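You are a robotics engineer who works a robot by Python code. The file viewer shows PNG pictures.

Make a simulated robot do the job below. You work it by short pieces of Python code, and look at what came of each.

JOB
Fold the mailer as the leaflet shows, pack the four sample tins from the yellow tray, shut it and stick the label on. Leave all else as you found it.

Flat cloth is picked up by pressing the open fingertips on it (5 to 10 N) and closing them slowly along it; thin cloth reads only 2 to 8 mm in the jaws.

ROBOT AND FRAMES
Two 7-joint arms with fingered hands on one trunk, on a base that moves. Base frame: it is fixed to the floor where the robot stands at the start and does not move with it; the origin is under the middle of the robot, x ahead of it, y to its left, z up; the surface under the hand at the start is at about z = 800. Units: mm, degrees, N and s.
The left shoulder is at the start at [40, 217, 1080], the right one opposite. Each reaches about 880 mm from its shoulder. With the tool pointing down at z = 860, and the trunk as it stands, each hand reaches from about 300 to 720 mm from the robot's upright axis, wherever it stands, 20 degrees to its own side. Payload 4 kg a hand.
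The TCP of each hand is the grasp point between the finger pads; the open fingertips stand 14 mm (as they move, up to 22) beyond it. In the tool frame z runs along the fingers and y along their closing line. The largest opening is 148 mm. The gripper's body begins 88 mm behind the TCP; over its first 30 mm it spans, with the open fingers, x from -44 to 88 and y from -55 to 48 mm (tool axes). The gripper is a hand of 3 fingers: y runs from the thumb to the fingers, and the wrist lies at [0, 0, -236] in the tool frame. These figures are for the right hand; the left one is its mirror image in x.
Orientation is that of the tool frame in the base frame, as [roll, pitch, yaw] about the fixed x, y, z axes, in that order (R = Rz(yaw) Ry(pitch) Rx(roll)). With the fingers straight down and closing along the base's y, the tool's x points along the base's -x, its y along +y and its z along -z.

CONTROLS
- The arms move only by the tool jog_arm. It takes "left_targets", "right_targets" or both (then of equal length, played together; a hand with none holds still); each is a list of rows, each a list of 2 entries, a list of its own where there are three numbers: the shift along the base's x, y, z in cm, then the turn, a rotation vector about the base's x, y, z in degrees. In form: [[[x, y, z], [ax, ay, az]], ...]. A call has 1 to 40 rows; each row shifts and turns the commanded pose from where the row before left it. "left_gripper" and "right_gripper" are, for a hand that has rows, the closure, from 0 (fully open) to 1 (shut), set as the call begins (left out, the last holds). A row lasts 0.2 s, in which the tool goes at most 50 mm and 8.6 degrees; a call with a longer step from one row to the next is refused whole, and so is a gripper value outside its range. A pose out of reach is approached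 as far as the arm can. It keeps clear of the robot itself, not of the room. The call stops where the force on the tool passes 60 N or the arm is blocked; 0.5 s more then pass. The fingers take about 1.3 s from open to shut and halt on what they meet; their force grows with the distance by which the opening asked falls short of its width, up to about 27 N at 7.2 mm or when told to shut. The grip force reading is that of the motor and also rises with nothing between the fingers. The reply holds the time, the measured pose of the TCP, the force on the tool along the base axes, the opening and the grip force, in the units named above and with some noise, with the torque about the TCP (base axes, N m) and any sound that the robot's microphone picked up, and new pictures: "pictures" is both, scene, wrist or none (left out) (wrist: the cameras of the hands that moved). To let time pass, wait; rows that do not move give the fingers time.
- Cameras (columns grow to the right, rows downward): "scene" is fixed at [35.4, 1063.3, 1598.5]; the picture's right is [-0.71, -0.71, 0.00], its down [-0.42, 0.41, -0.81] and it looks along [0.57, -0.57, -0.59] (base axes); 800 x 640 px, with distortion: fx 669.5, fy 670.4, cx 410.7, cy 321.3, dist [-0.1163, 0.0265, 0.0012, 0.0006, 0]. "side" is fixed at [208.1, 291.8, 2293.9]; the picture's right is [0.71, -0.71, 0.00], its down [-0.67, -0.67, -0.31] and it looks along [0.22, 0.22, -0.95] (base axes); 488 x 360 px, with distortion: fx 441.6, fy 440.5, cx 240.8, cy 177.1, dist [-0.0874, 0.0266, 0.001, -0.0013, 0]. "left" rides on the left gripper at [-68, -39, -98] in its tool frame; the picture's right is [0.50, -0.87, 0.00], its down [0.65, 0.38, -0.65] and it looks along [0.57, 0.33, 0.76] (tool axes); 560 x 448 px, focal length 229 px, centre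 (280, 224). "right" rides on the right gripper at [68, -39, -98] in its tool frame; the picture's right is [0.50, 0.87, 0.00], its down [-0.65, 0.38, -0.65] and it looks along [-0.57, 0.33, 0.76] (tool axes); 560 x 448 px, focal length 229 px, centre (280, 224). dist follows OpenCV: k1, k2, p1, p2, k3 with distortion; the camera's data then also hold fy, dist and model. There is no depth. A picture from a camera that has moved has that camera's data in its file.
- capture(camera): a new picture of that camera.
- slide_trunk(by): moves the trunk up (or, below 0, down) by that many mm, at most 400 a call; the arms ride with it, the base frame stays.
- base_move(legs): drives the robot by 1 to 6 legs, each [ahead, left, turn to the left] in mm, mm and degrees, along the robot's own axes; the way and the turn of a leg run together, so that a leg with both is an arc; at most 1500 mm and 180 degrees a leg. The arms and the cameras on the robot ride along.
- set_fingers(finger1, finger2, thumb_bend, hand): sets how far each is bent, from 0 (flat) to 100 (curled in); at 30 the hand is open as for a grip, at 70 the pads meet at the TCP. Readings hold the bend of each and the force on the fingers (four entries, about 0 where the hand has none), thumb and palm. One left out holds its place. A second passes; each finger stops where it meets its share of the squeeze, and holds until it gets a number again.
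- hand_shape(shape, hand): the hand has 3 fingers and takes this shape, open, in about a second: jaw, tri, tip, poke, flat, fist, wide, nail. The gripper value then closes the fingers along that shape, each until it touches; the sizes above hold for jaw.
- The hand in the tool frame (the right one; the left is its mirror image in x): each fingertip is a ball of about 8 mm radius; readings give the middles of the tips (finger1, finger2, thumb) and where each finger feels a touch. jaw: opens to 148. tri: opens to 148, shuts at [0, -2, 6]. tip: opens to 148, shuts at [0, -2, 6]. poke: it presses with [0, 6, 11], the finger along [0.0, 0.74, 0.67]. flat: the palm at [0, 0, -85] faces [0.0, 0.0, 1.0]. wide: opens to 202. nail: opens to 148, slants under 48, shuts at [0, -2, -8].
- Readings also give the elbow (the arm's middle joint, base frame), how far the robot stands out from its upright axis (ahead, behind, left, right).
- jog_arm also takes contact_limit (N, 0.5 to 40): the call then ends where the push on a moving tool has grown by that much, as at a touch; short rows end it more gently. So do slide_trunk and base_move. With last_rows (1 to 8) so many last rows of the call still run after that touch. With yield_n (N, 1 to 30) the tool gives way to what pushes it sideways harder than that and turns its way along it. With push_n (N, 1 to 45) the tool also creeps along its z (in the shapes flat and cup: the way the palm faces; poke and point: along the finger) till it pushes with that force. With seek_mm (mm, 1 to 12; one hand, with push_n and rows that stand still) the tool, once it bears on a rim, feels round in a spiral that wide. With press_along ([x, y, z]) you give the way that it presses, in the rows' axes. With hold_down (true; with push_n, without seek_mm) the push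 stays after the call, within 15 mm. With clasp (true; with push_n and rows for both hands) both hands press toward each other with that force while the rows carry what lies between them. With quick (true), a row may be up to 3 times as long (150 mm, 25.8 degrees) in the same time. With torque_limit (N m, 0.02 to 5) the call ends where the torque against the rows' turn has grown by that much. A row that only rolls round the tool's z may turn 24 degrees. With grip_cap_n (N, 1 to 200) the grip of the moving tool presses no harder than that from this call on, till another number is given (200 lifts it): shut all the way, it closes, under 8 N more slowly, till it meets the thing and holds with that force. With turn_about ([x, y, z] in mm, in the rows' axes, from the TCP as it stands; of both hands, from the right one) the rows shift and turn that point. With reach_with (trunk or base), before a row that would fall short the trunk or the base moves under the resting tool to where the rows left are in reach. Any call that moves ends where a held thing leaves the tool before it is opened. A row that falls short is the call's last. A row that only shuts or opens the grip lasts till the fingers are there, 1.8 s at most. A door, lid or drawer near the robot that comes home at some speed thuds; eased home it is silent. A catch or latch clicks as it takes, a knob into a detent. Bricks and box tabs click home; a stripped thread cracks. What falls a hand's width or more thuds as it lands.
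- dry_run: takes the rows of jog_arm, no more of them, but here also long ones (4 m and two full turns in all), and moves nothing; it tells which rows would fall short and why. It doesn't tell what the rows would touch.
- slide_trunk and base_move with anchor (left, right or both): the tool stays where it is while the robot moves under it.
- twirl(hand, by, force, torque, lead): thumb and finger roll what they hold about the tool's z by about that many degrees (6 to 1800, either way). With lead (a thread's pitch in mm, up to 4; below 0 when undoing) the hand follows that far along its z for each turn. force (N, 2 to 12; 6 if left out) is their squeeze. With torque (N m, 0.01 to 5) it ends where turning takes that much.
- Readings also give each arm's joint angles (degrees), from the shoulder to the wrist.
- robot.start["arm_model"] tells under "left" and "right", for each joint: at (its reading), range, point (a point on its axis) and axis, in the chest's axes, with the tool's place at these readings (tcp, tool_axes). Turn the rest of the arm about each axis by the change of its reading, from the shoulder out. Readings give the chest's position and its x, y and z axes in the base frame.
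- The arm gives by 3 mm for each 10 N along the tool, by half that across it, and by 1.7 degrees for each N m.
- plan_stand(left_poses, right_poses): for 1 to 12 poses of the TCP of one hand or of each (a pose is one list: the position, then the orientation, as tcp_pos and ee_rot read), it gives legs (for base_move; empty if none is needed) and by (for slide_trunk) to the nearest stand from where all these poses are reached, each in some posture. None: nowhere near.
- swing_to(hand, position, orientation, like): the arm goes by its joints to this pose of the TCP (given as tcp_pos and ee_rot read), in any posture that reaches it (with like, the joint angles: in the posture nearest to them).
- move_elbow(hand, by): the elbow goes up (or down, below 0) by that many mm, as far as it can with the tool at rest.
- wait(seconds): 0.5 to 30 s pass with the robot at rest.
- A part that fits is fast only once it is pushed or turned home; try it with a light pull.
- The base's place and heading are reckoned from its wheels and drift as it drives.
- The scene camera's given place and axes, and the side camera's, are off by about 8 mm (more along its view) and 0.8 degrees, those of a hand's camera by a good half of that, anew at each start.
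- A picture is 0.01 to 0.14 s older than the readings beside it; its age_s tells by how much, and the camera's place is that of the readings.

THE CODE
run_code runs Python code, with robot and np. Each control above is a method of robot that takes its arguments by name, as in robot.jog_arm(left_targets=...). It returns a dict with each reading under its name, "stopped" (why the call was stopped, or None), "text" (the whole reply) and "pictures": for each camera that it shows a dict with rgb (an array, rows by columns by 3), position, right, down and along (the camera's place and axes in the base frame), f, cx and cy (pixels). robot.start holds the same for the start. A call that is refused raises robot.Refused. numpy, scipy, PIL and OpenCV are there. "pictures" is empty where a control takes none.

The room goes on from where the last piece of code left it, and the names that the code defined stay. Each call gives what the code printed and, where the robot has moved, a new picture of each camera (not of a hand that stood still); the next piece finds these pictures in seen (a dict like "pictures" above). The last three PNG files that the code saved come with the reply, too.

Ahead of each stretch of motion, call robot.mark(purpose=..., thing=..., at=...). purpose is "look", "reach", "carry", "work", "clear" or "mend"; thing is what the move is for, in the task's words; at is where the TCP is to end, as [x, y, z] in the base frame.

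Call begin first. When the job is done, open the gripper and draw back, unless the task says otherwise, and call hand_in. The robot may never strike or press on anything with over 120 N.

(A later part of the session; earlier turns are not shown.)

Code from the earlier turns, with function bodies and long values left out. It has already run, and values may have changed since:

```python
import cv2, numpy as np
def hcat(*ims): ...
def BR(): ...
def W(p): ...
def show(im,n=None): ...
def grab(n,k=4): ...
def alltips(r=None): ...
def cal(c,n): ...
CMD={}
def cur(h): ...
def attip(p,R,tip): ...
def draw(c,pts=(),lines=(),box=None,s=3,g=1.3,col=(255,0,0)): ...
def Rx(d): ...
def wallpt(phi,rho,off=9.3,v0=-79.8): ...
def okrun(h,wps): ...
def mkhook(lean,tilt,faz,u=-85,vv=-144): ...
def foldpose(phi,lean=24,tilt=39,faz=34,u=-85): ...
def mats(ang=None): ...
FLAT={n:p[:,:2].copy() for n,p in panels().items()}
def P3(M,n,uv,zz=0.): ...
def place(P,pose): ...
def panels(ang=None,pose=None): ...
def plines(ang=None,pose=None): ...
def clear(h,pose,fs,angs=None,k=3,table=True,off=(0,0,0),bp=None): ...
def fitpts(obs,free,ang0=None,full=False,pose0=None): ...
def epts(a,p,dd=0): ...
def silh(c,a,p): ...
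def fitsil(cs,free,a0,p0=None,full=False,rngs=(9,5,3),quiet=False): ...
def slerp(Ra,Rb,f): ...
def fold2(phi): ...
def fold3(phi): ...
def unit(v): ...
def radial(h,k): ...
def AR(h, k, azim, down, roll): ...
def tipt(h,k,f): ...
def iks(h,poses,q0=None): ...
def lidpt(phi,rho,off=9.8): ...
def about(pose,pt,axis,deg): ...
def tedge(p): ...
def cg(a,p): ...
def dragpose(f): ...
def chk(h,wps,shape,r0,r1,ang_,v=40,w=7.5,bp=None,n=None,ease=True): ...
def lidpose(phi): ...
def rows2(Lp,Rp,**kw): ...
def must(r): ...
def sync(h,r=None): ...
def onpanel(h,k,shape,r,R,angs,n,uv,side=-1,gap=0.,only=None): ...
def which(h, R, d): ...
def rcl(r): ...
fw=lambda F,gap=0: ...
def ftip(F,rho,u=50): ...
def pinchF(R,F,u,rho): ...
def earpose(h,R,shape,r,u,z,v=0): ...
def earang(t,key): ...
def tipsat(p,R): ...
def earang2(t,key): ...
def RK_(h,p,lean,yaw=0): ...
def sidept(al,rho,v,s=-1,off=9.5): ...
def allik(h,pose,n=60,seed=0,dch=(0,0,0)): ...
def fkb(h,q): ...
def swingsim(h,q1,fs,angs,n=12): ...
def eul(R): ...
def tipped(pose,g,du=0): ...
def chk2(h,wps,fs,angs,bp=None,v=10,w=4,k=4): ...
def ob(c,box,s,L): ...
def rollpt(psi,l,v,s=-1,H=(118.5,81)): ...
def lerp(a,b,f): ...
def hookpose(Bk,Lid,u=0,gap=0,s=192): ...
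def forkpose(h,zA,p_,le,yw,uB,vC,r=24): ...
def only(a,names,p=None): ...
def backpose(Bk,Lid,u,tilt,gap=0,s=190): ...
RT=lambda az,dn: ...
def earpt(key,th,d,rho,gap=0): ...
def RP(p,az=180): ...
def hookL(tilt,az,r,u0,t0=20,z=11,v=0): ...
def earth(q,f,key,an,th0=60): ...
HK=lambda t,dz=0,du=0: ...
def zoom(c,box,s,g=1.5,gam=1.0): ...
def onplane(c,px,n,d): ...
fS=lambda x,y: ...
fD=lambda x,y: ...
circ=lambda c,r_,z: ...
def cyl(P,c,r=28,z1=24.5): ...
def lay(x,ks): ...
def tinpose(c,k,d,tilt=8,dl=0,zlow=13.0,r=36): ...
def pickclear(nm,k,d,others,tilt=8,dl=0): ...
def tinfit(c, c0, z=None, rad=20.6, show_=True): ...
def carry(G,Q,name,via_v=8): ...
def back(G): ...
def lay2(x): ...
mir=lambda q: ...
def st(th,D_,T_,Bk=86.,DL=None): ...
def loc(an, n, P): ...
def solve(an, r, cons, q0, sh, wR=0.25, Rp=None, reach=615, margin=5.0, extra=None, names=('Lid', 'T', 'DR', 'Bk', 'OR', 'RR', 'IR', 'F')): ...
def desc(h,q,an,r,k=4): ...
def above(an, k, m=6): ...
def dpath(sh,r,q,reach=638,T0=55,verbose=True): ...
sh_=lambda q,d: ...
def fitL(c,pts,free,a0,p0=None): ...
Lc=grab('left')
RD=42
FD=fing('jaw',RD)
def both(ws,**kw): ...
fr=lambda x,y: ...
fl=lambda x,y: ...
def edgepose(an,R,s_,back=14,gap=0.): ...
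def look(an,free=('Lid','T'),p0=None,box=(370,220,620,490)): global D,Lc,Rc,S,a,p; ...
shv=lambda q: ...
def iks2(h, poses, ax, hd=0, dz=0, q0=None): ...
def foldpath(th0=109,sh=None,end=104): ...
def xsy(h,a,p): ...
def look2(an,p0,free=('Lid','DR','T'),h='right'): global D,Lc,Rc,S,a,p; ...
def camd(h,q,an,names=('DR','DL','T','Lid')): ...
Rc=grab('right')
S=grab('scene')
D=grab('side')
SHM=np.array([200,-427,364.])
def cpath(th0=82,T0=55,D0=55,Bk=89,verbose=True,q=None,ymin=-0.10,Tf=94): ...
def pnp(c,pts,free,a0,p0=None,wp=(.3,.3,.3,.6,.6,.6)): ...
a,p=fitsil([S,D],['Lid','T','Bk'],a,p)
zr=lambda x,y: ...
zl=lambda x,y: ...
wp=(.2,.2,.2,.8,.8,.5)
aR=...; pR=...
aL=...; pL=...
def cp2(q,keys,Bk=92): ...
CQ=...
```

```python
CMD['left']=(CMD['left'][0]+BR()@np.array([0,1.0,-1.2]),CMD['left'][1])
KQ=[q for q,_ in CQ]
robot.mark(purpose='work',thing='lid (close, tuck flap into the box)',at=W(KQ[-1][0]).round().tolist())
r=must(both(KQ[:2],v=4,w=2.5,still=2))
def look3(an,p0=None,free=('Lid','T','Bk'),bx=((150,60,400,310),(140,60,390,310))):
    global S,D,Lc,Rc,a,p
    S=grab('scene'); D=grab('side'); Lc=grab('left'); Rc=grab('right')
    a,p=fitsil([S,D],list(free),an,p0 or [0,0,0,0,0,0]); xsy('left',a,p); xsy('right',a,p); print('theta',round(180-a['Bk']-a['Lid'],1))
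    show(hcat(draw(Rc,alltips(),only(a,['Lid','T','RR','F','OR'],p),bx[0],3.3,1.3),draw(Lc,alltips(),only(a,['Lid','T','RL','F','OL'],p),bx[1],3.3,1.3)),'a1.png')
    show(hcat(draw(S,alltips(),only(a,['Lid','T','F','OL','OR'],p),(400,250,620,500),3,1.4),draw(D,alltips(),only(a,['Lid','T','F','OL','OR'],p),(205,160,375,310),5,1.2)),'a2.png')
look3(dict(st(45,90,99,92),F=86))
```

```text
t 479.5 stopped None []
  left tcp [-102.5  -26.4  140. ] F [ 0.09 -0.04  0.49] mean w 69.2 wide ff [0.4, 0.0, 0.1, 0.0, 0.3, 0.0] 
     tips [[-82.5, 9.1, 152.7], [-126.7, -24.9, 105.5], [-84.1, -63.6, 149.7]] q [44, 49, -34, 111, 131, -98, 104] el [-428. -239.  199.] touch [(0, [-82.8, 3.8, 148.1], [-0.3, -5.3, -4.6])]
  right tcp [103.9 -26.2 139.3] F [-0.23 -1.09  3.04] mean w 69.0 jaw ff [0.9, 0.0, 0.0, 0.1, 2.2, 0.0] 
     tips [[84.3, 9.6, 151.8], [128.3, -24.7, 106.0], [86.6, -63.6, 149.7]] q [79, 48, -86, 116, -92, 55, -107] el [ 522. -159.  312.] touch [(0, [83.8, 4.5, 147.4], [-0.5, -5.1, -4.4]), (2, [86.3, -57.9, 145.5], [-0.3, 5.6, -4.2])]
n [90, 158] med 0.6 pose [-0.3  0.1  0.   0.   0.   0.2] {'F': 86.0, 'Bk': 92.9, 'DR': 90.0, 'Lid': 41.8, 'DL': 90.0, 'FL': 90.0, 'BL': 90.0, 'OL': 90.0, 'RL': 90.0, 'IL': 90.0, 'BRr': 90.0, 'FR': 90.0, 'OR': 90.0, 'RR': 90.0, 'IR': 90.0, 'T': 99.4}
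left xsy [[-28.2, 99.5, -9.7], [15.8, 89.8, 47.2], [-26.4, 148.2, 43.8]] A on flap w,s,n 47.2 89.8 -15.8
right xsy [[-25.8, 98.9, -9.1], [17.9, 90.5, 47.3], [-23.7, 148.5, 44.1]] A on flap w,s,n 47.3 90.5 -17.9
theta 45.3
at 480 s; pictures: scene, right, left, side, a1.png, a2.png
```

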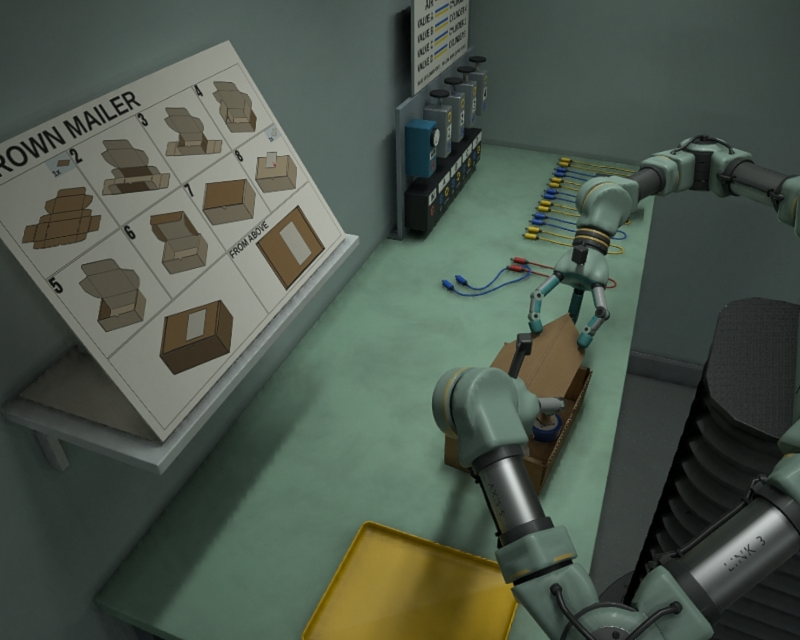

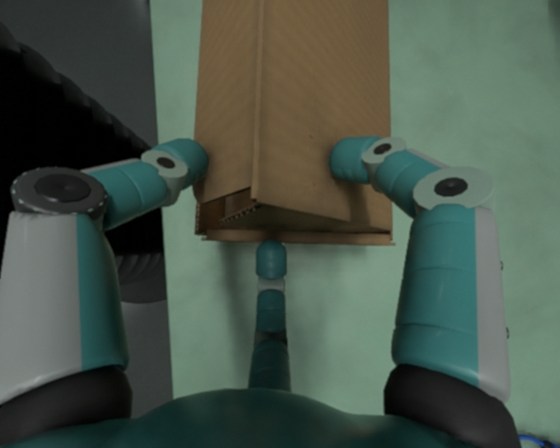

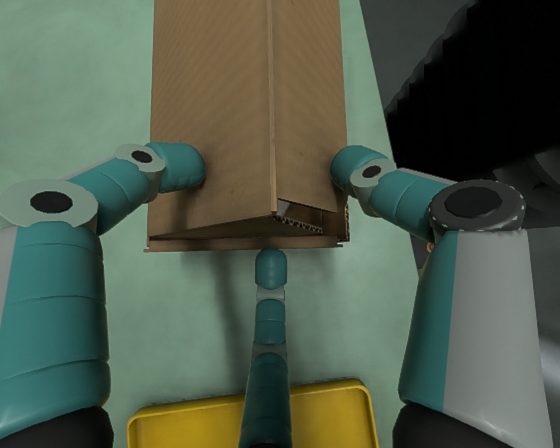

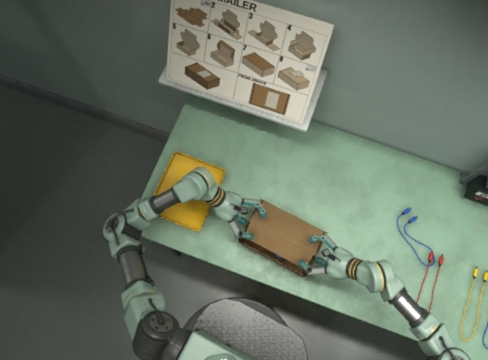

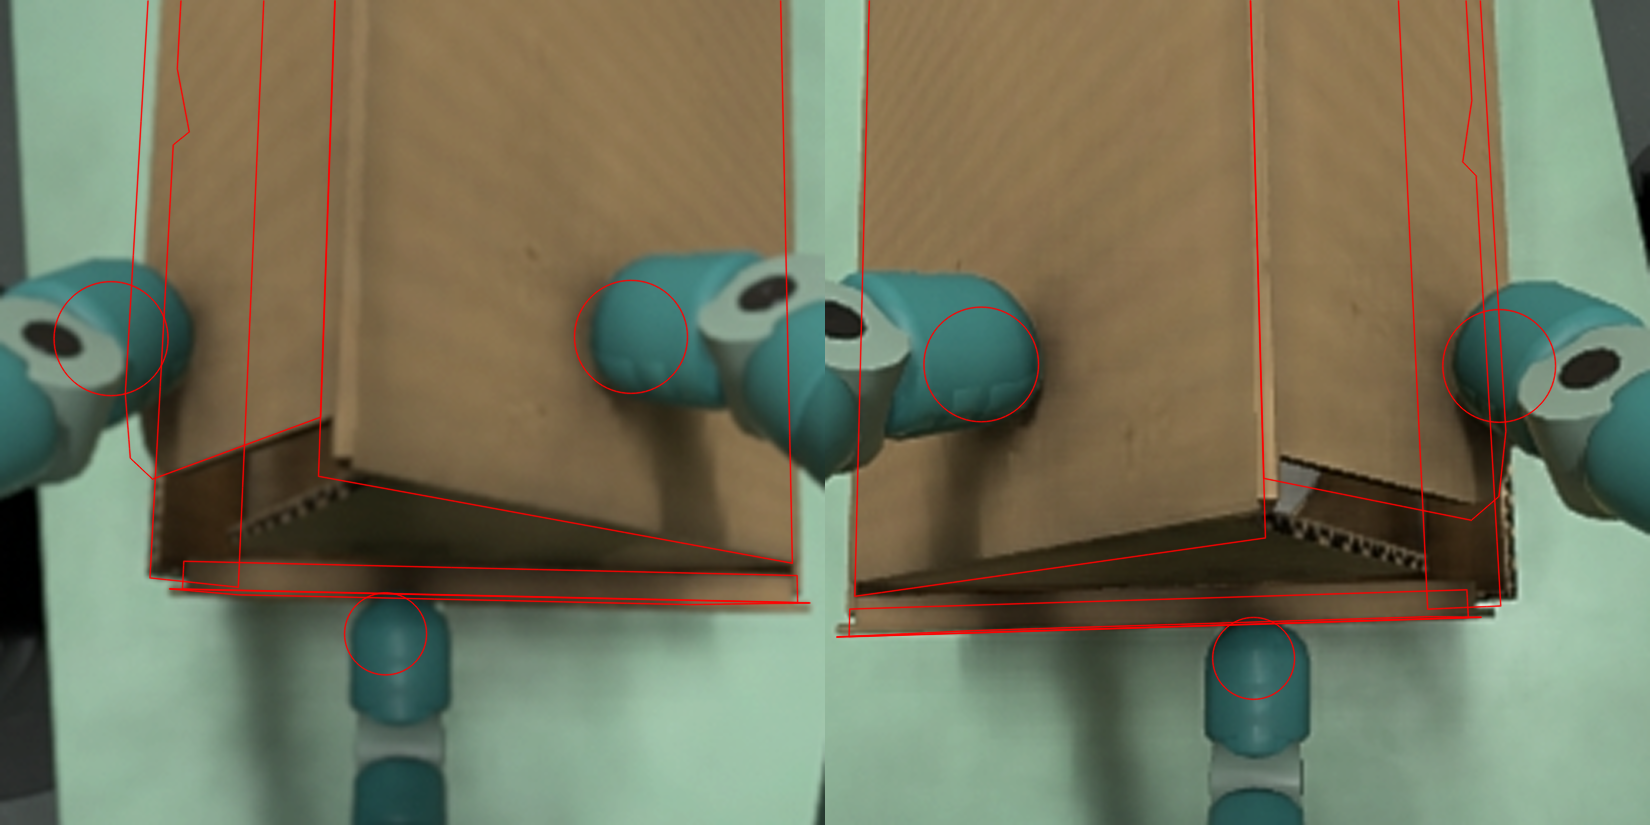

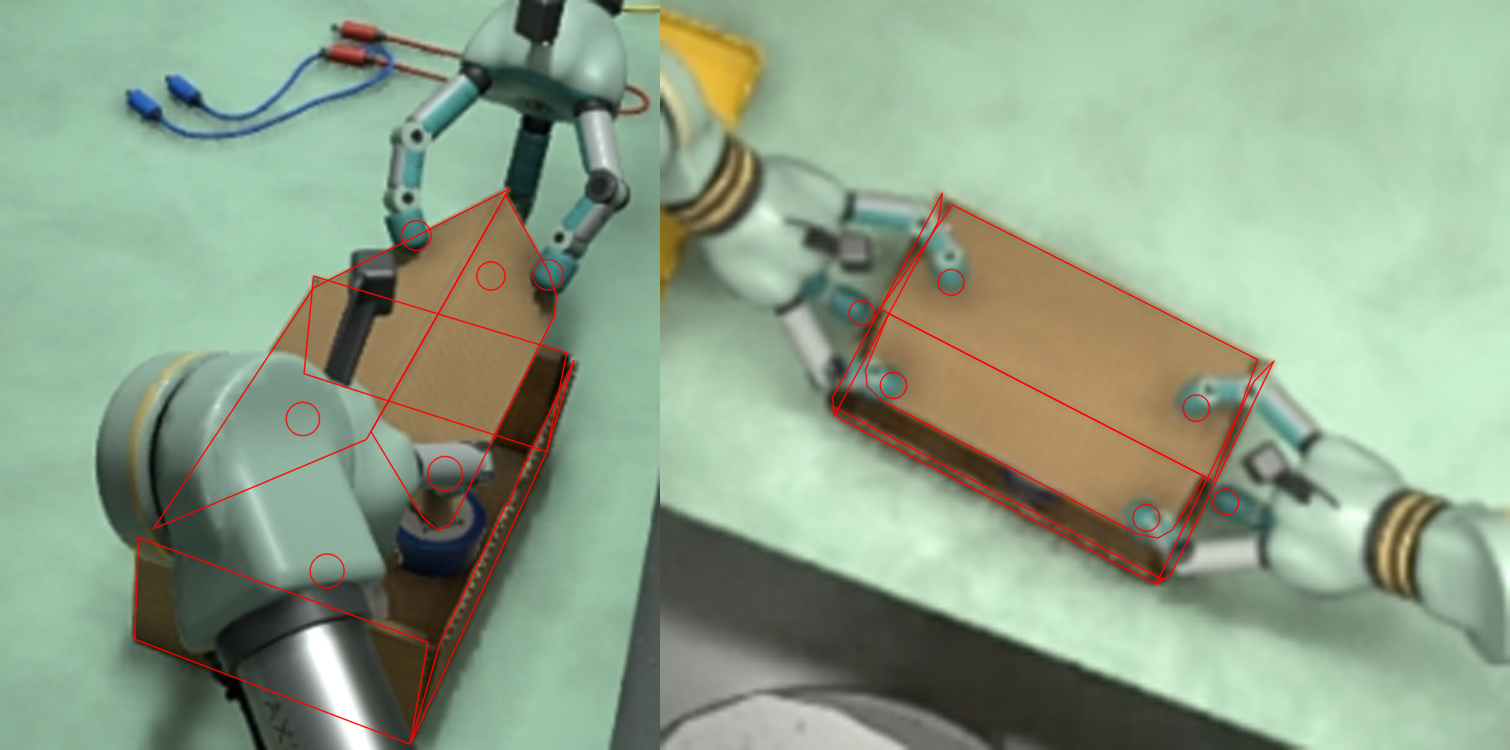

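```python
CMD['left']=(CMD['left'][0]+BR()@np.array([0,-0.5,0.6]),CMD['left'][1])
mid=(0.2*KQ[2][0]+0.8*KQ[3][0],slerp(KQ[2][1],KQ[3][1],.8))
r=must(both([KQ[2],mid],v=4,w=2.5,still=2))
look3(dict(st(28.6,90,104,92),F=86))
print('tuck tip',P3(mats(a),'T',(0,365),-1.5),'front top inner',P3(mats(a),'F',(50,-149.5),1.5))
```

```text
t 482.9 stopped None []
  left tcp [-105.2  -37.9  110.8] F [-0.18 -1.32  1.4 ] mean w 68.4 wide ff [1.9, 0.1, 0.0, 0.0, 1.8, 0.0] 
     tips [[-84.0, -6.0, 127.6], [-135.6, -29.1, 83.0], [-85.1, -75.1, 107.0]] q [38, 50, -33, 126, 109, -96, 108] el [-431. -261.  182.] touch [(0, [-84.0, -7.6, 122.1], [0.0, -1.6, -5.6]), (2, [-86.2, -68.7, 106.3], [-1.1, 6.4, -0.7])]
  right tcp [105.  -39.4 110.8] F [ 0.37 -0.72  3.1 ] mean w 68.3 jaw ff [3.5, 0.0, 0.0, 0.0, 1.3, 0.0] 
     tips [[82.1, -6.3, 128.6], [135.4, -30.7, 84.1], [85.9, -77.2, 107.8]] q [82, 46, -94, 129, -128, 58, -84] el [ 513. -149.  323.] touch [(0, [83.6, -9.4, 121.8], [1.5, -3.1, -6.8]), (2, [85.9, -69.7, 105.2], [0.0, 7.5, -2.5])]
n [77, 135] med 0.73 pose [-0.4 -0.1  0.   0.   0.  -0.1] {'F': 86.0, 'Bk': 90.6, 'DR': 90.0, 'Lid': 61.9, 'DL': 90.0, 'FL': 90.0, 'BL': 90.0, 'OL': 90.0, 'RL': 90.0, 'IL': 90.0, 'BRr': 90.0, 'FR': 90.0, 'OR': 90.0, 'RR': 90.0, 'IR': 90.0, 'T': 101.1}
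left xsy [[-26.8, 96.4, -9.1], [24.4, 96.4, 41.0], [-26.0, 147.9, 40.9]] A on flap w,s,n 41.0 96.4 -24.4
right xsy [[-27.9, 96.7, -10.0], [25.2, 97.7, 40.5], [-23.9, 149.7, 41.0]] A on flap w,s,n 40.5 97.7 -25.2
theta 27.5
tuck tip [[  0.   -75.78  77.67]] front top inner [[ 50.25 -80.03  73.79]]
at 483 s; pictures: scene, right, left, side, a1.png, a2.png
```

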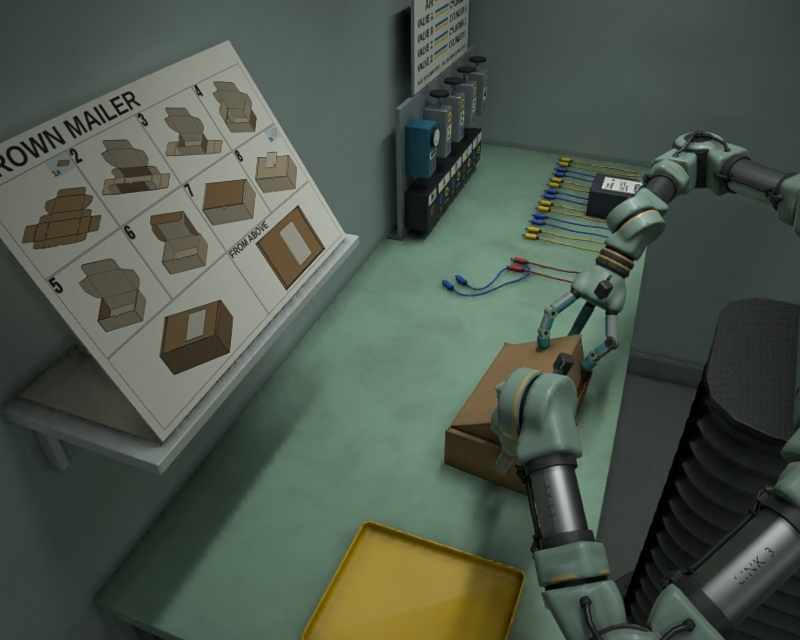

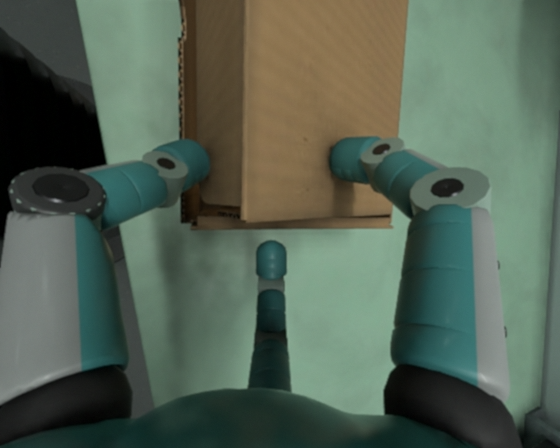

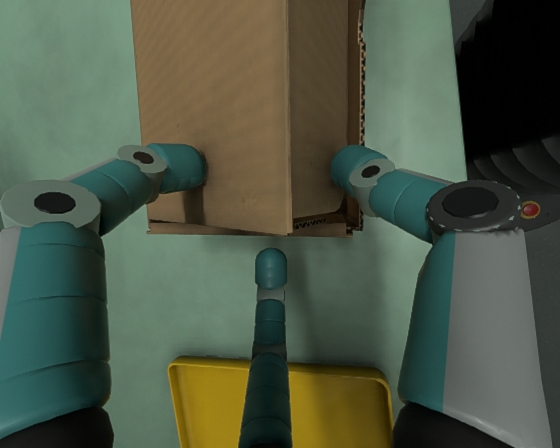

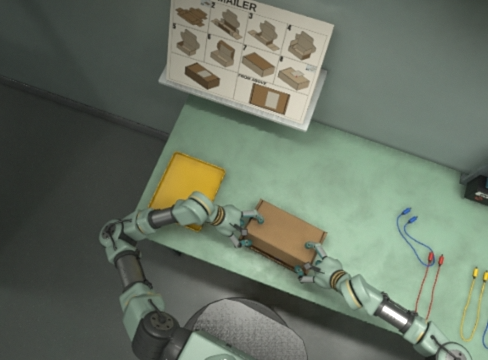

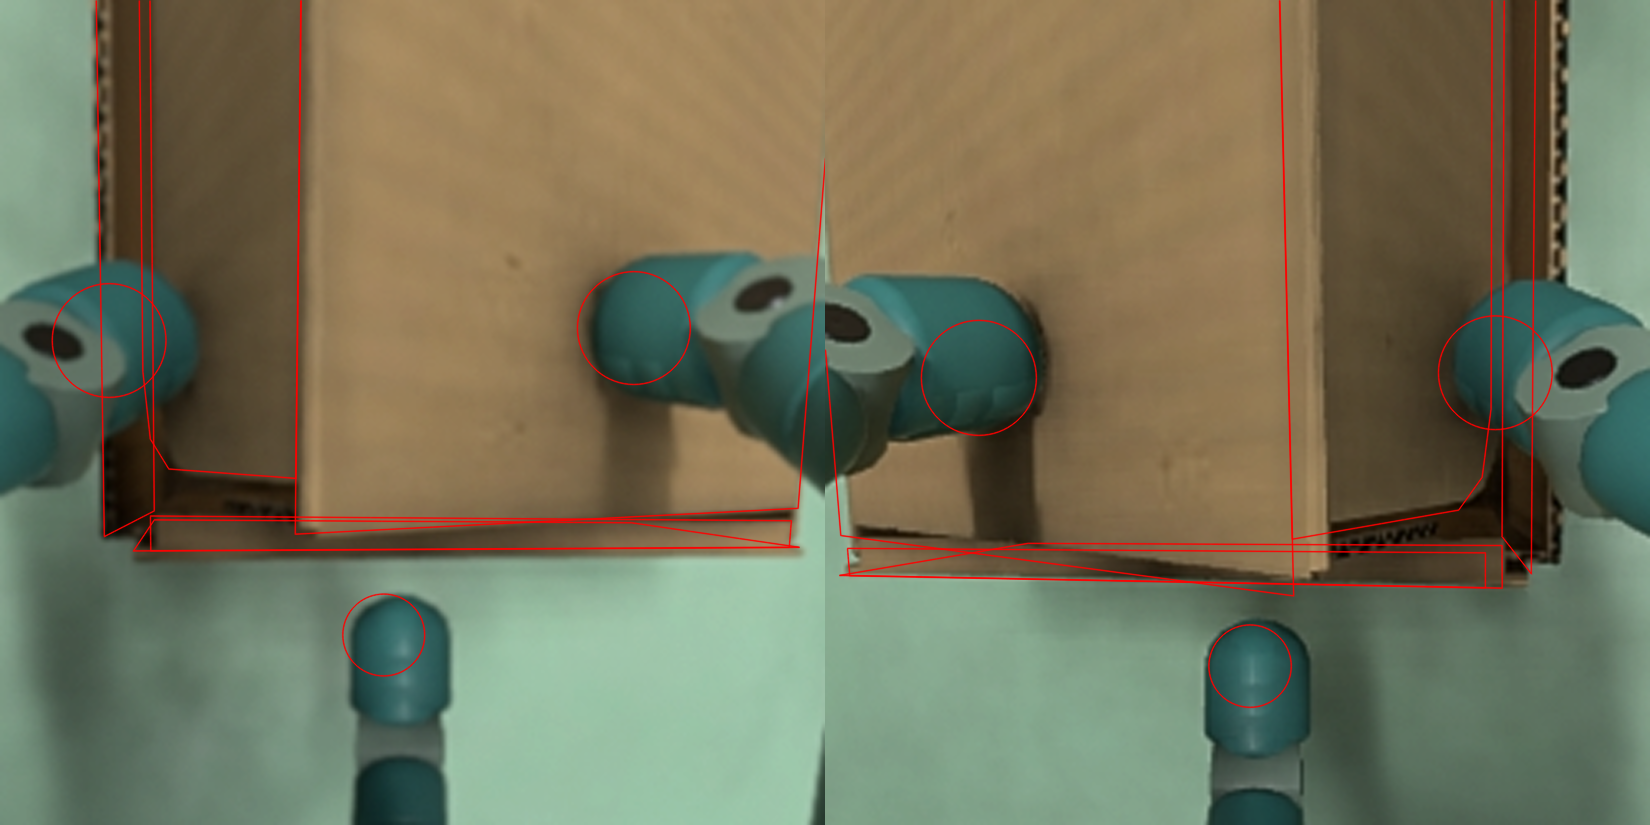

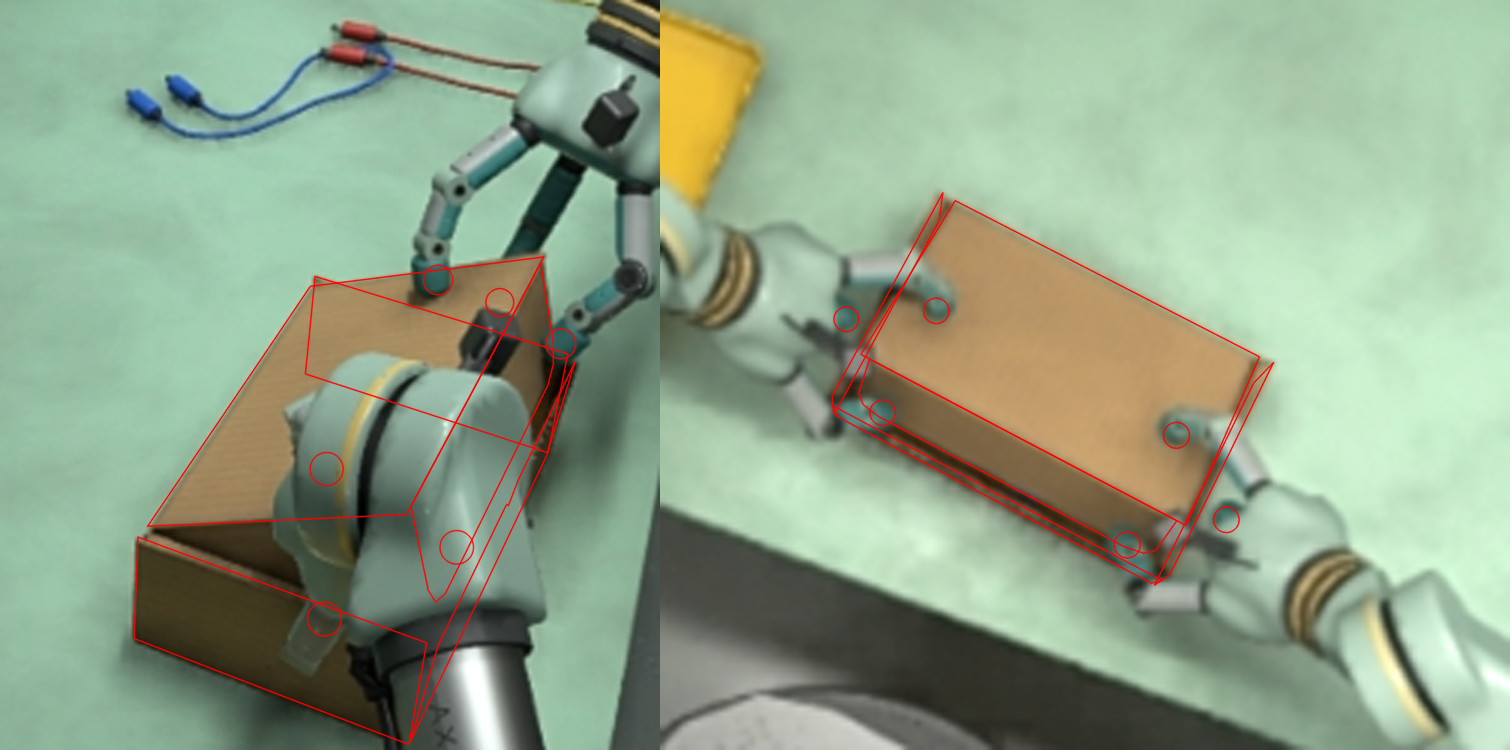

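```python
qa=KQ[4]; tC=tipt('right',0,FD); sC=94.; FIN=[]
for th,roll,T_ in ((17,-11,92),(9,-22,88),(0,-30,84)):
    an=dict(st(th,90,T_,91),F=85); s_=sC-0.148*((21.5-th)-roll)
    q=attip(P3(mats(an),'Lid',(84,150.5+s_),-8.5)[0],Rx(roll)@qa[1],tC); FIN.append(q)
    T=q[0]+np.array([tipt('right',k,FD) for k in range(3)])@q[1].T; print(th,T.round().tolist(),desc('right',q,an,RD,5))
seq=[KQ[3],qa]+FIN
for h in('left','right'):
    s=[(mir(q) if h=='left' else q) for q in seq]; print(h,okrun(h,s),iks(h,s)[-1])
```

```text
17 [[84.0, -11.0, 110.0], [137.0, -38.0, 68.0], [86.0, -82.0, 96.0]] tcp [106. -44.  96.] ax [-0.57  0.14 -0.81] xsy [[-26, 92, -8], [26, 106, 40], [-24, 156, 25]] reach 360 [('f0tip/Lid', -1.5), ('f2tip/T', 0.1), ('f1tip/OR', 6.9), ('f1tip/RR', 8.5), ('f1tip/FR', 9.4)]
9 [[84.0, -12.0, 97.0], [137.0, -47.0, 61.0], [86.0, -85.0, 97.0]] tcp [106. -48.  90.] ax [-0.57 -0.02 -0.82] xsy [[-26, 89, -8], [26, 118, 32], [-24, 160, 3]] reach 393 [('f0tip/Lid', -1.5), ('f2tip/T', 3.8), ('f2tip/Lid', 4.2), ('f1tip/OR', 6.9), ('f1tip/FR', 9.4)]
0 [[84.0, -12.0, 83.0], [137.0, -51.0, 53.0], [86.0, -84.0, 94.0]] tcp [106. -48.  81.] ax [-0.57 -0.13 -0.81] xsy [[-26, 86, -8], [26, 126, 22], [-24, 158, -19]] reach 421 [('f0tip/Lid', -1.5), ('f1tip/OR', 6.9), ('f1tip/FR', 9.4), ('f2tip/F', 10.0), ('f0d/Lid', 10.3)]
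left OK ([47, 48, -45, 108, 129, -105, 113], 0, [-412, -226, 200])
right OK ([81, 41, -95, 111, -94, 62, -103], 0, [492, -134, 314])
at 483 s; pictures: scene, side
```

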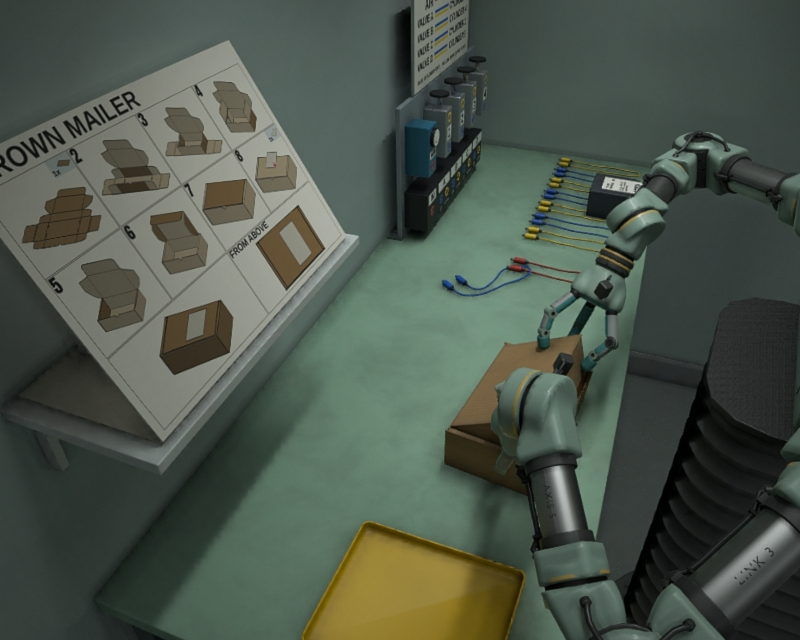

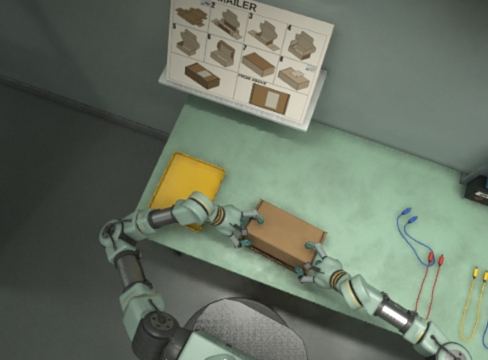

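```python
FIN=[sh_(q,[0,-2,0]) for q in FIN]
robot.mark(purpose='work',thing='lid (press shut)',at=W(FIN[-1][0]).round().tolist())
r=both([KQ[3],qa]+FIN,v=4.5,w=2.5,still=2,contact_limit=14)
look3(dict(st(0.5,90,86,91),F=85),free=('Lid','Bk','F'),bx=((150,30,400,280),(140,30,390,280)))
```

```text
t 487.3 stopped None []
  left tcp [-104.6  -49.9   81.7] F [-0.01 -0.06  0.92] mean w 67.2 wide ff [1.0, 0.0, 0.1, 0.0, 0.0, 0.1] 
     tips [[-83.6, -13.9, 84.0], [-135.0, -53.3, 52.8], [-84.4, -85.4, 93.5]] q [47, 48, -45, 110, 129, -104, 114] el [-420. -230.  201.] touch [(0, [-81.1, -12.5, 73.9], [2.5, 1.4, -10.1])]
  right tcp [106.3 -49.9  82.2] F [0.35 0.18 3.3 ] mean w 67.0 jaw ff [2.7, 0.1, 0.0, 0.1, 0.0, 0.0] 
     tips [[85.2, -13.7, 84.6], [136.8, -53.1, 54.5], [87.0, -85.5, 94.9]] q [81, 42, -94, 113, -96, 62, -102] el [ 497. -134.  310.] touch [(0, [82.7, -12.8, 74.9], [-2.4, 0.9, -9.7])]
n [95, 139] med 0.36 pose [1.5 0.4 0.  0.  0.  0. ] {'F': 91.3, 'Bk': 89.7, 'DR': 90.0, 'Lid': 87.4, 'DL': 90.0, 'FL': 90.0, 'BL': 90.0, 'OL': 90.0, 'RL': 90.0, 'IL': 90.0, 'BRr': 90.0, 'FR': 90.0, 'OR': 90.0, 'RR': 90.0, 'IR': 90.0, 'T': 86.0}
left xsy [[-25.3, 90.8, -4.5], [25.9, 128.4, 28.6], [-24.5, 162.4, -10.3]] A on flap w,s,n 28.6 128.4 -25.9
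right xsy [[-26.8, 90.7, -5.0], [24.6, 128.4, 26.9], [-25.0, 162.6, -11.7]] A on flap w,s,n 26.9 128.4 -24.6
theta 2.9
at 487 s; pictures: scene, right, left, side, a1.png, a2.png
```

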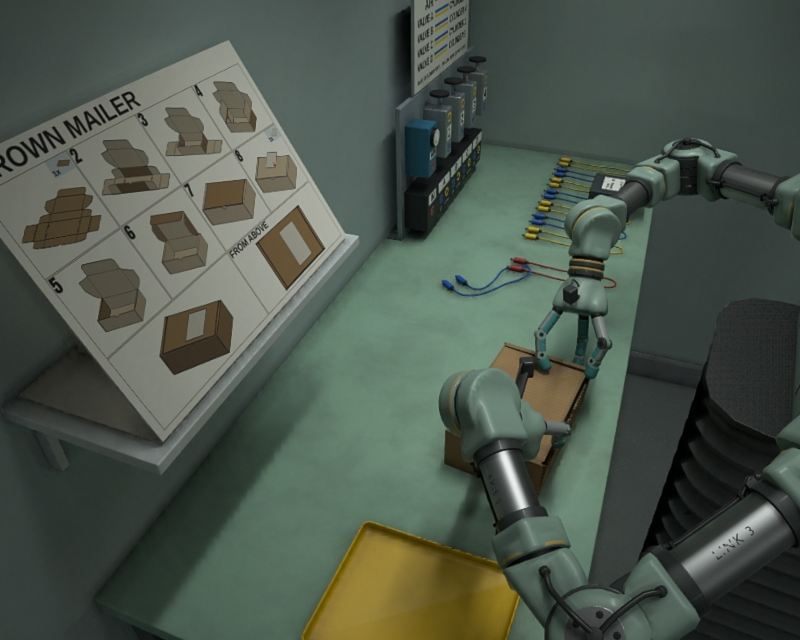

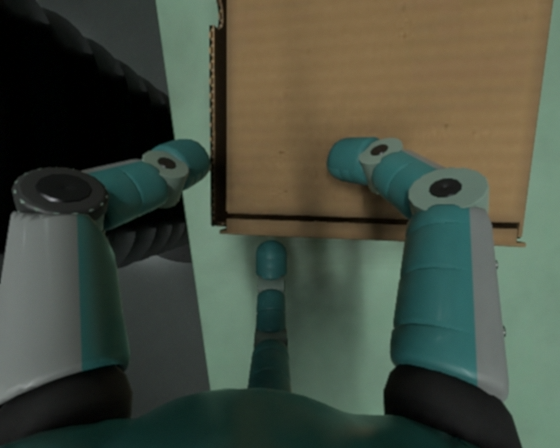

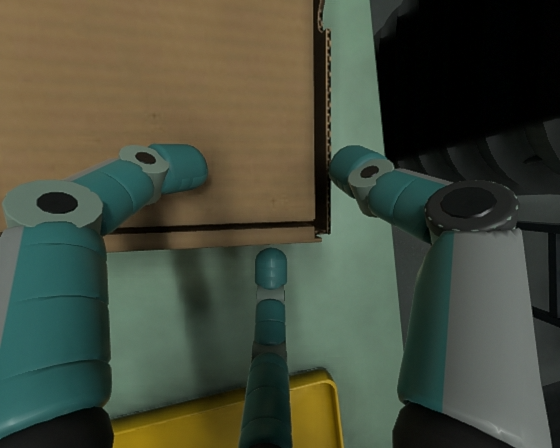

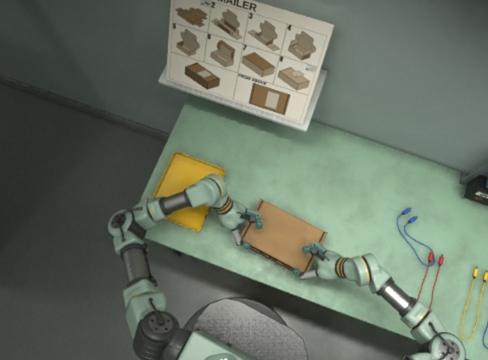

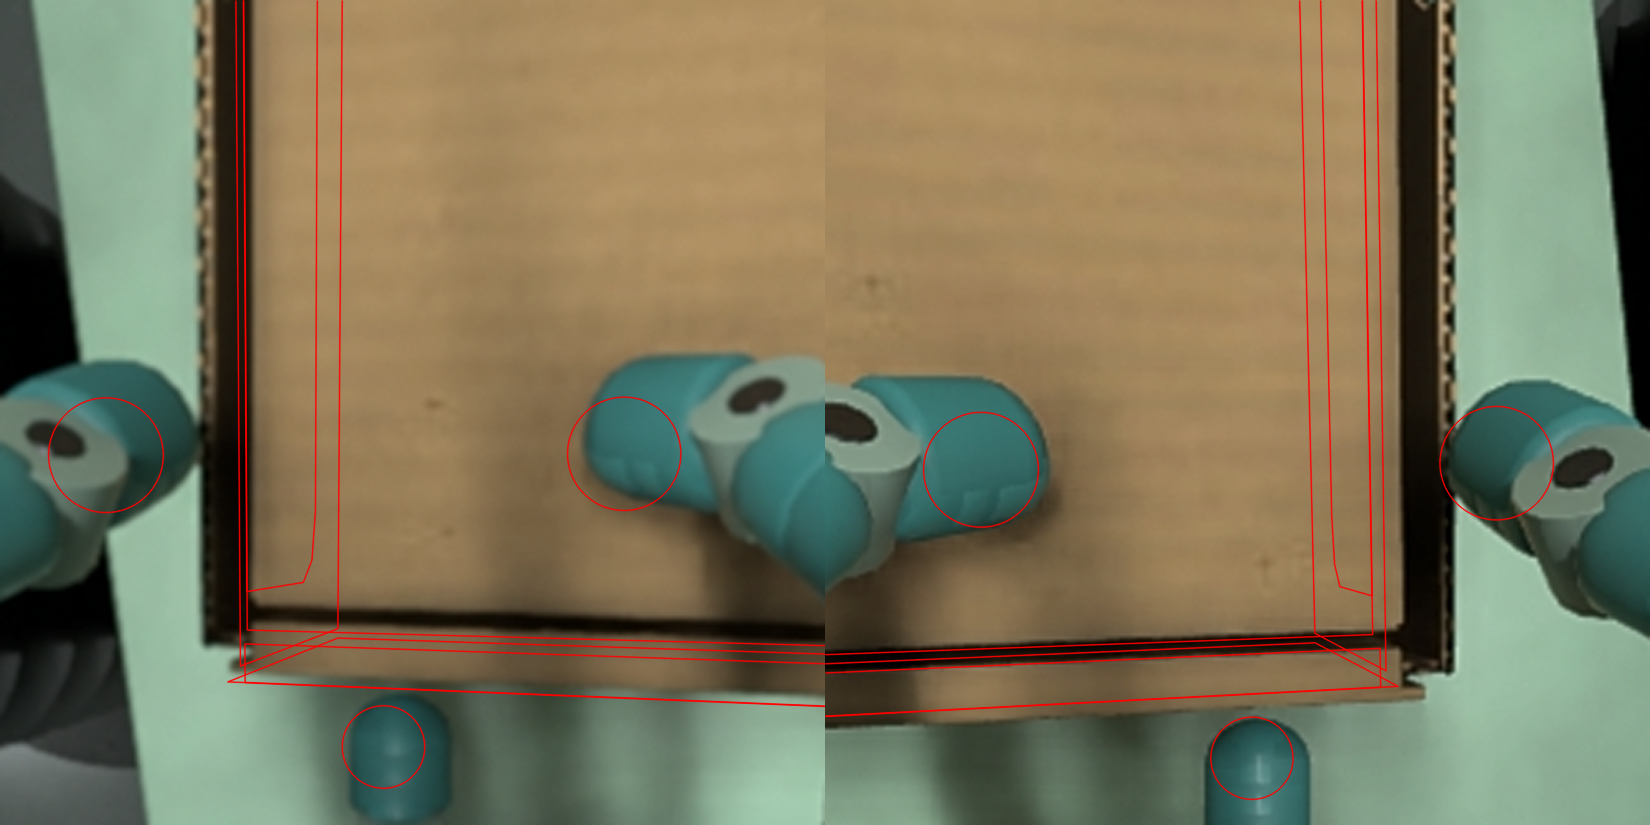

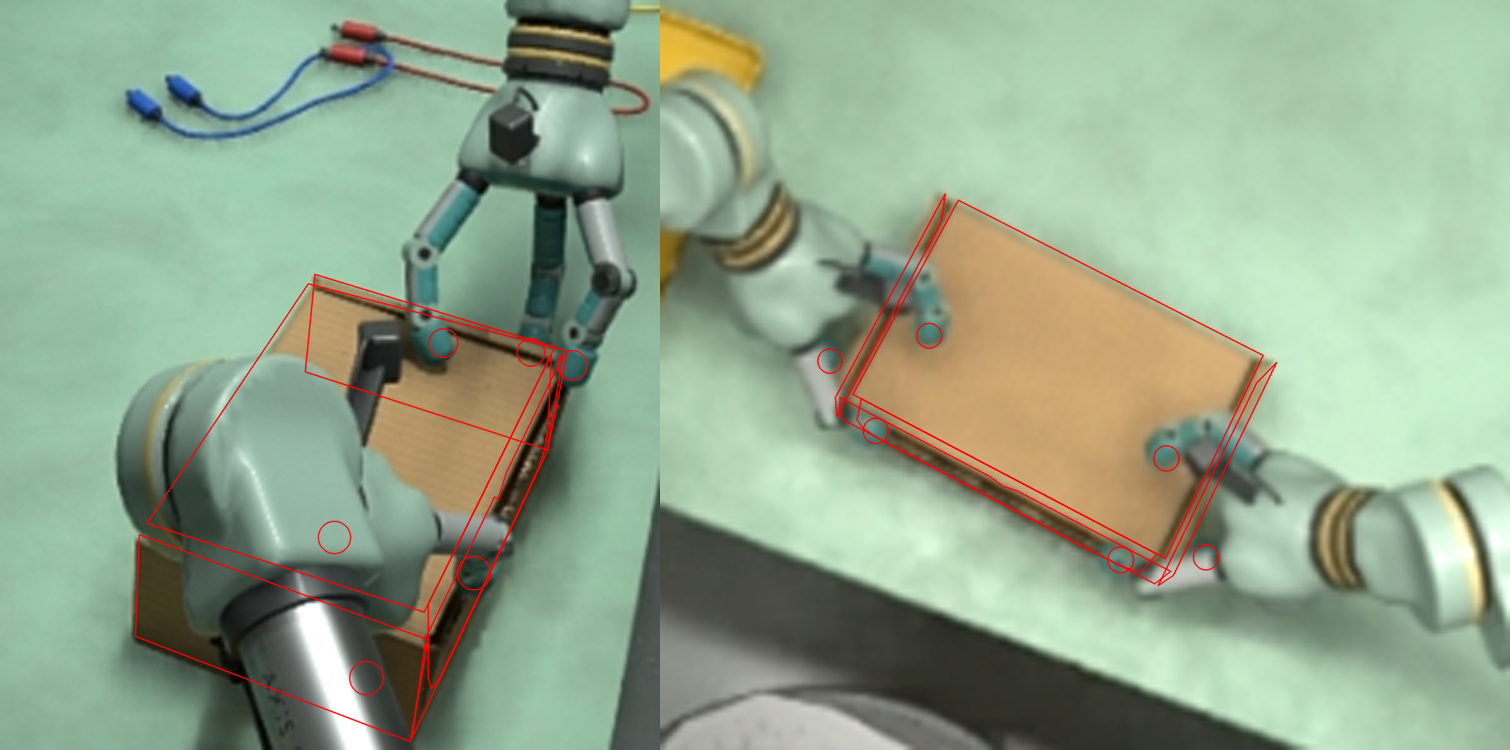

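```python
qh=sh_(FIN[-1],[0,0,-4.5])
r=both([qh],n=3,ease=False,still=2,contact_limit=7)
robot.mark(purpose='clear',thing='lid',at=W(FIN[-1][0]+[0,0,30]).round().tolist())
r=must(both([sh_(FIN[-1],[0,0,8]),sh_(FIN[-1],[4,0,32])],v=8,still=1))
look3(dict(st(0,90,86,91),F=85),free=('Lid','Bk'),bx=((150,30,480,280),(60,30,390,280)))
```

```text
t 488.5 stopped None []
  left tcp [-106.7  -47.6   78.9] F [-2.05 -0.37  5.15] mean w 67.6 wide ff [5.9, 0.0, 0.0, 0.1, 0.0, 0.1] 
     tips [[-84.9, -11.7, 82.6], [-137.1, -50.9, 49.9], [-86.6, -83.2, 90.6]] q [46, 48, -45, 110, 128, -104, 113] el [-416. -228.  197.] touch [(0, [-81.9, -10.5, 72.5], [2.9, 1.2, -10.1])]
  right tcp [105.5 -49.5  79.5] F [1.44 0.13 6.53] mean w 67.8 jaw ff [6.8, 0.0, 0.1, 0.0, 0.0, 0.1] 
     tips [[84.0, -12.9, 84.3], [135.8, -52.6, 51.6], [86.2, -85.2, 92.1]] q [80, 42, -94, 113, -96, 62, -102] el [ 495. -133.  309.] touch [(0, [81.5, -12.0, 73.4], [-2.5, 0.8, -10.9])]
t 490.2 stopped None []
  left tcp [-109.9  -48.3  113.8] F [ 0.32 -0.31  0.6 ]  w 66.8 wide ff [0.0, 0.1, 0.0, 0.0, 0.0, 0.1] 
     tips [[-88.7, -11.6, 115.2], [-140.4, -51.8, 85.0], [-89.7, -83.8, 125.6]] q [51, 49, -45, 111, 133, -106, 117] el [-421. -220.  221.] touch None
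  right tcp [109.7 -51.6 113.3] F [ 0.66  0.42 -0.2 ]  w 67.4 jaw ff [0.0, 0.0, 0.0, 0.0, 0.0, 0.1] 
     tips [[89.3, -14.3, 114.4], [140.1, -54.8, 85.6], [90.4, -87.2, 126.1]] q [84, 43, -92, 114, -94, 65, -101] el [ 500. -137.  331.] touch None
n [104, 144] med 0.5 pose [ 1.2 -0.   0.   0.   0.   0.1] {'F': 85.0, 'Bk': 89.6, 'DR': 90.0, 'Lid': 87.6, 'DL': 90.0, 'FL': 90.0, 'BL': 90.0, 'OL': 90.0, 'RL': 90.0, 'IL': 90.0, 'BRr': 90.0, 'FR': 90.0, 'OR': 90.0, 'RR': 90.0, 'IR': 90.0, 'T': 86.0}
left xsy [[-20.5, 89.8, -35.8], [31.0, 128.1, -3.8], [-19.3, 162.0, -42.6]] A on flap w,s,n -3.8 128.1 -31.0
right xsy [[-22.4, 92.8, -34.9], [28.1, 131.8, -4.2], [-21.4, 165.8, -42.9]] A on flap w,s,n -4.2 131.8 -28.1
theta 2.8
at 490 s; pictures: scene, right, left, side, a2.png
```

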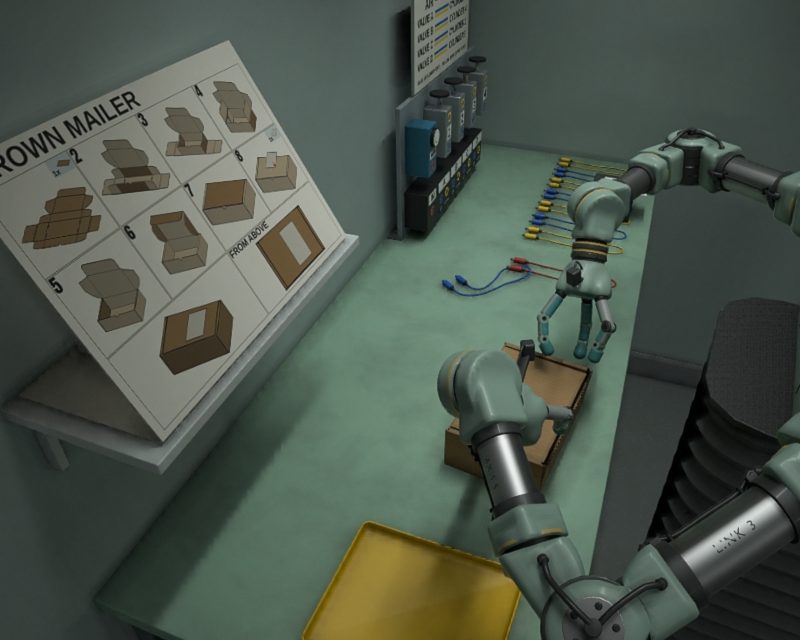

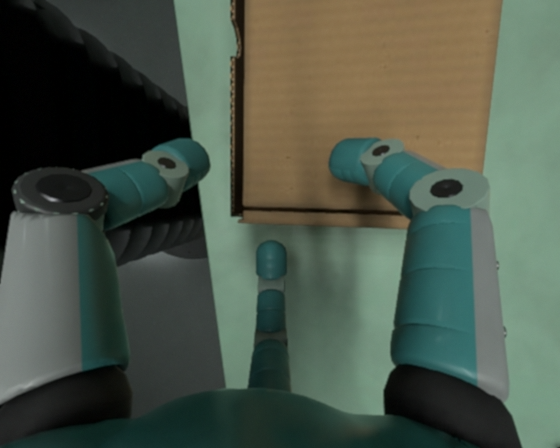

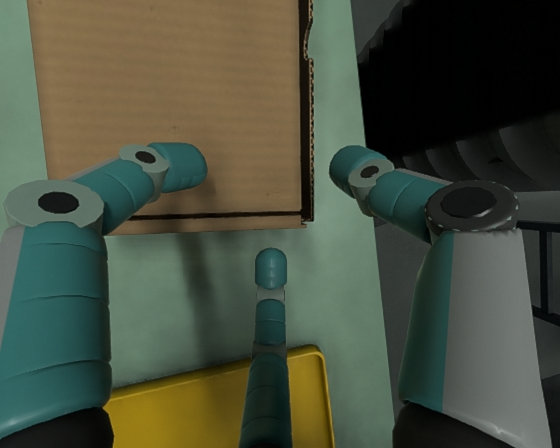

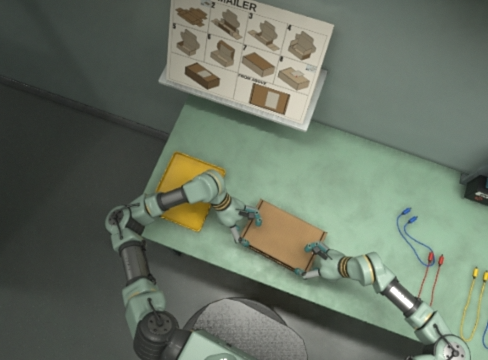

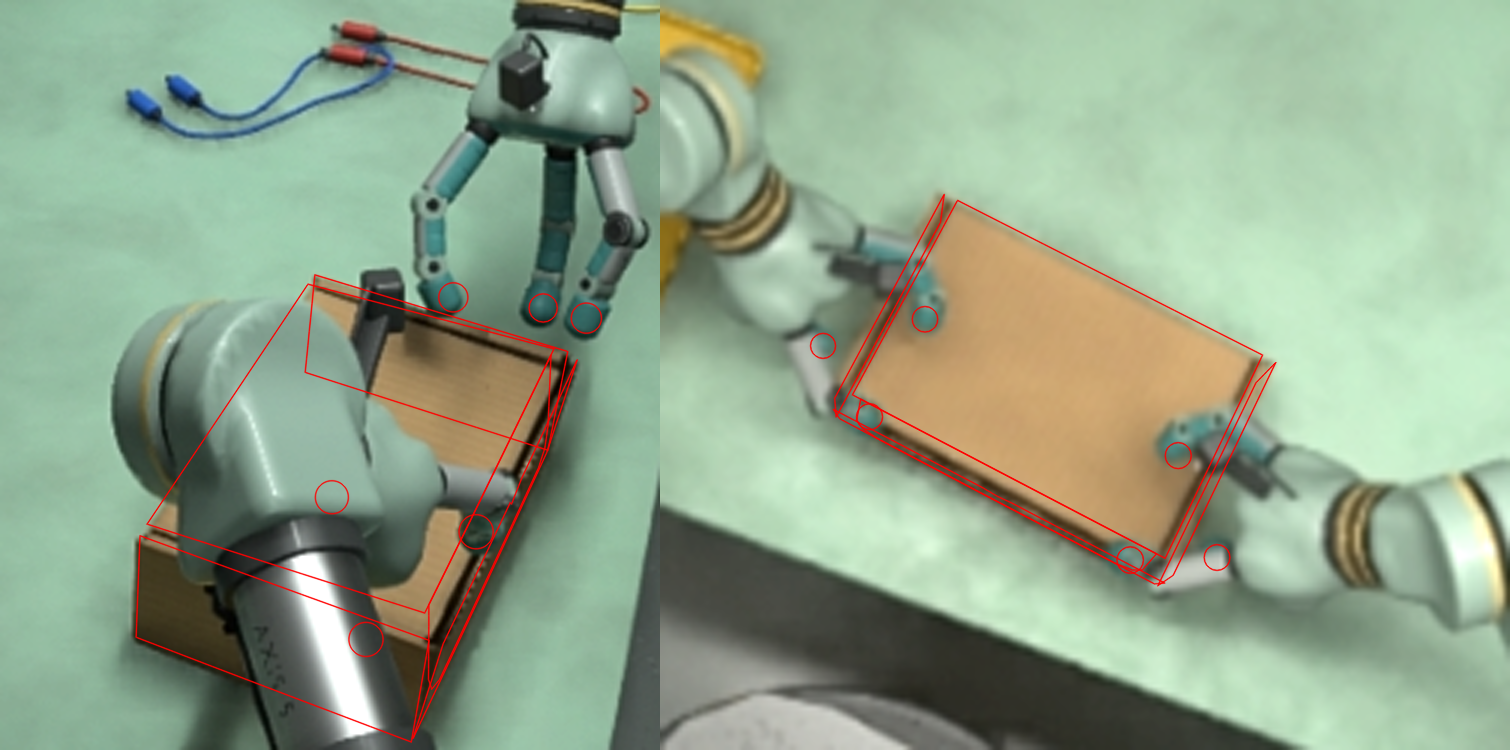

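```python
S0=cal(robot.start['pictures']['scene'],'scene'); print(robot.start['pictures'].keys())
S=grab('scene',12); D=grab('side',12)
show(hcat(zoom(S0,(560,150,680,240),8,1.5),zoom(S,(150,130,340,390),720/260,1.5)),'a1.png')
show(hcat(zoom(S,(240,195,335,300),8,1.5),zoom(D,(235,70,305,120),16.8,1.1)),'a2.png')
show(zoom(S,(245,120,305,200),12,1.5),'a3.png')
```

```text
dict_keys(['scene', 'right', 'left', 'side'])
at 490 s; pictures: a1.png, a2.png, a3.png
```

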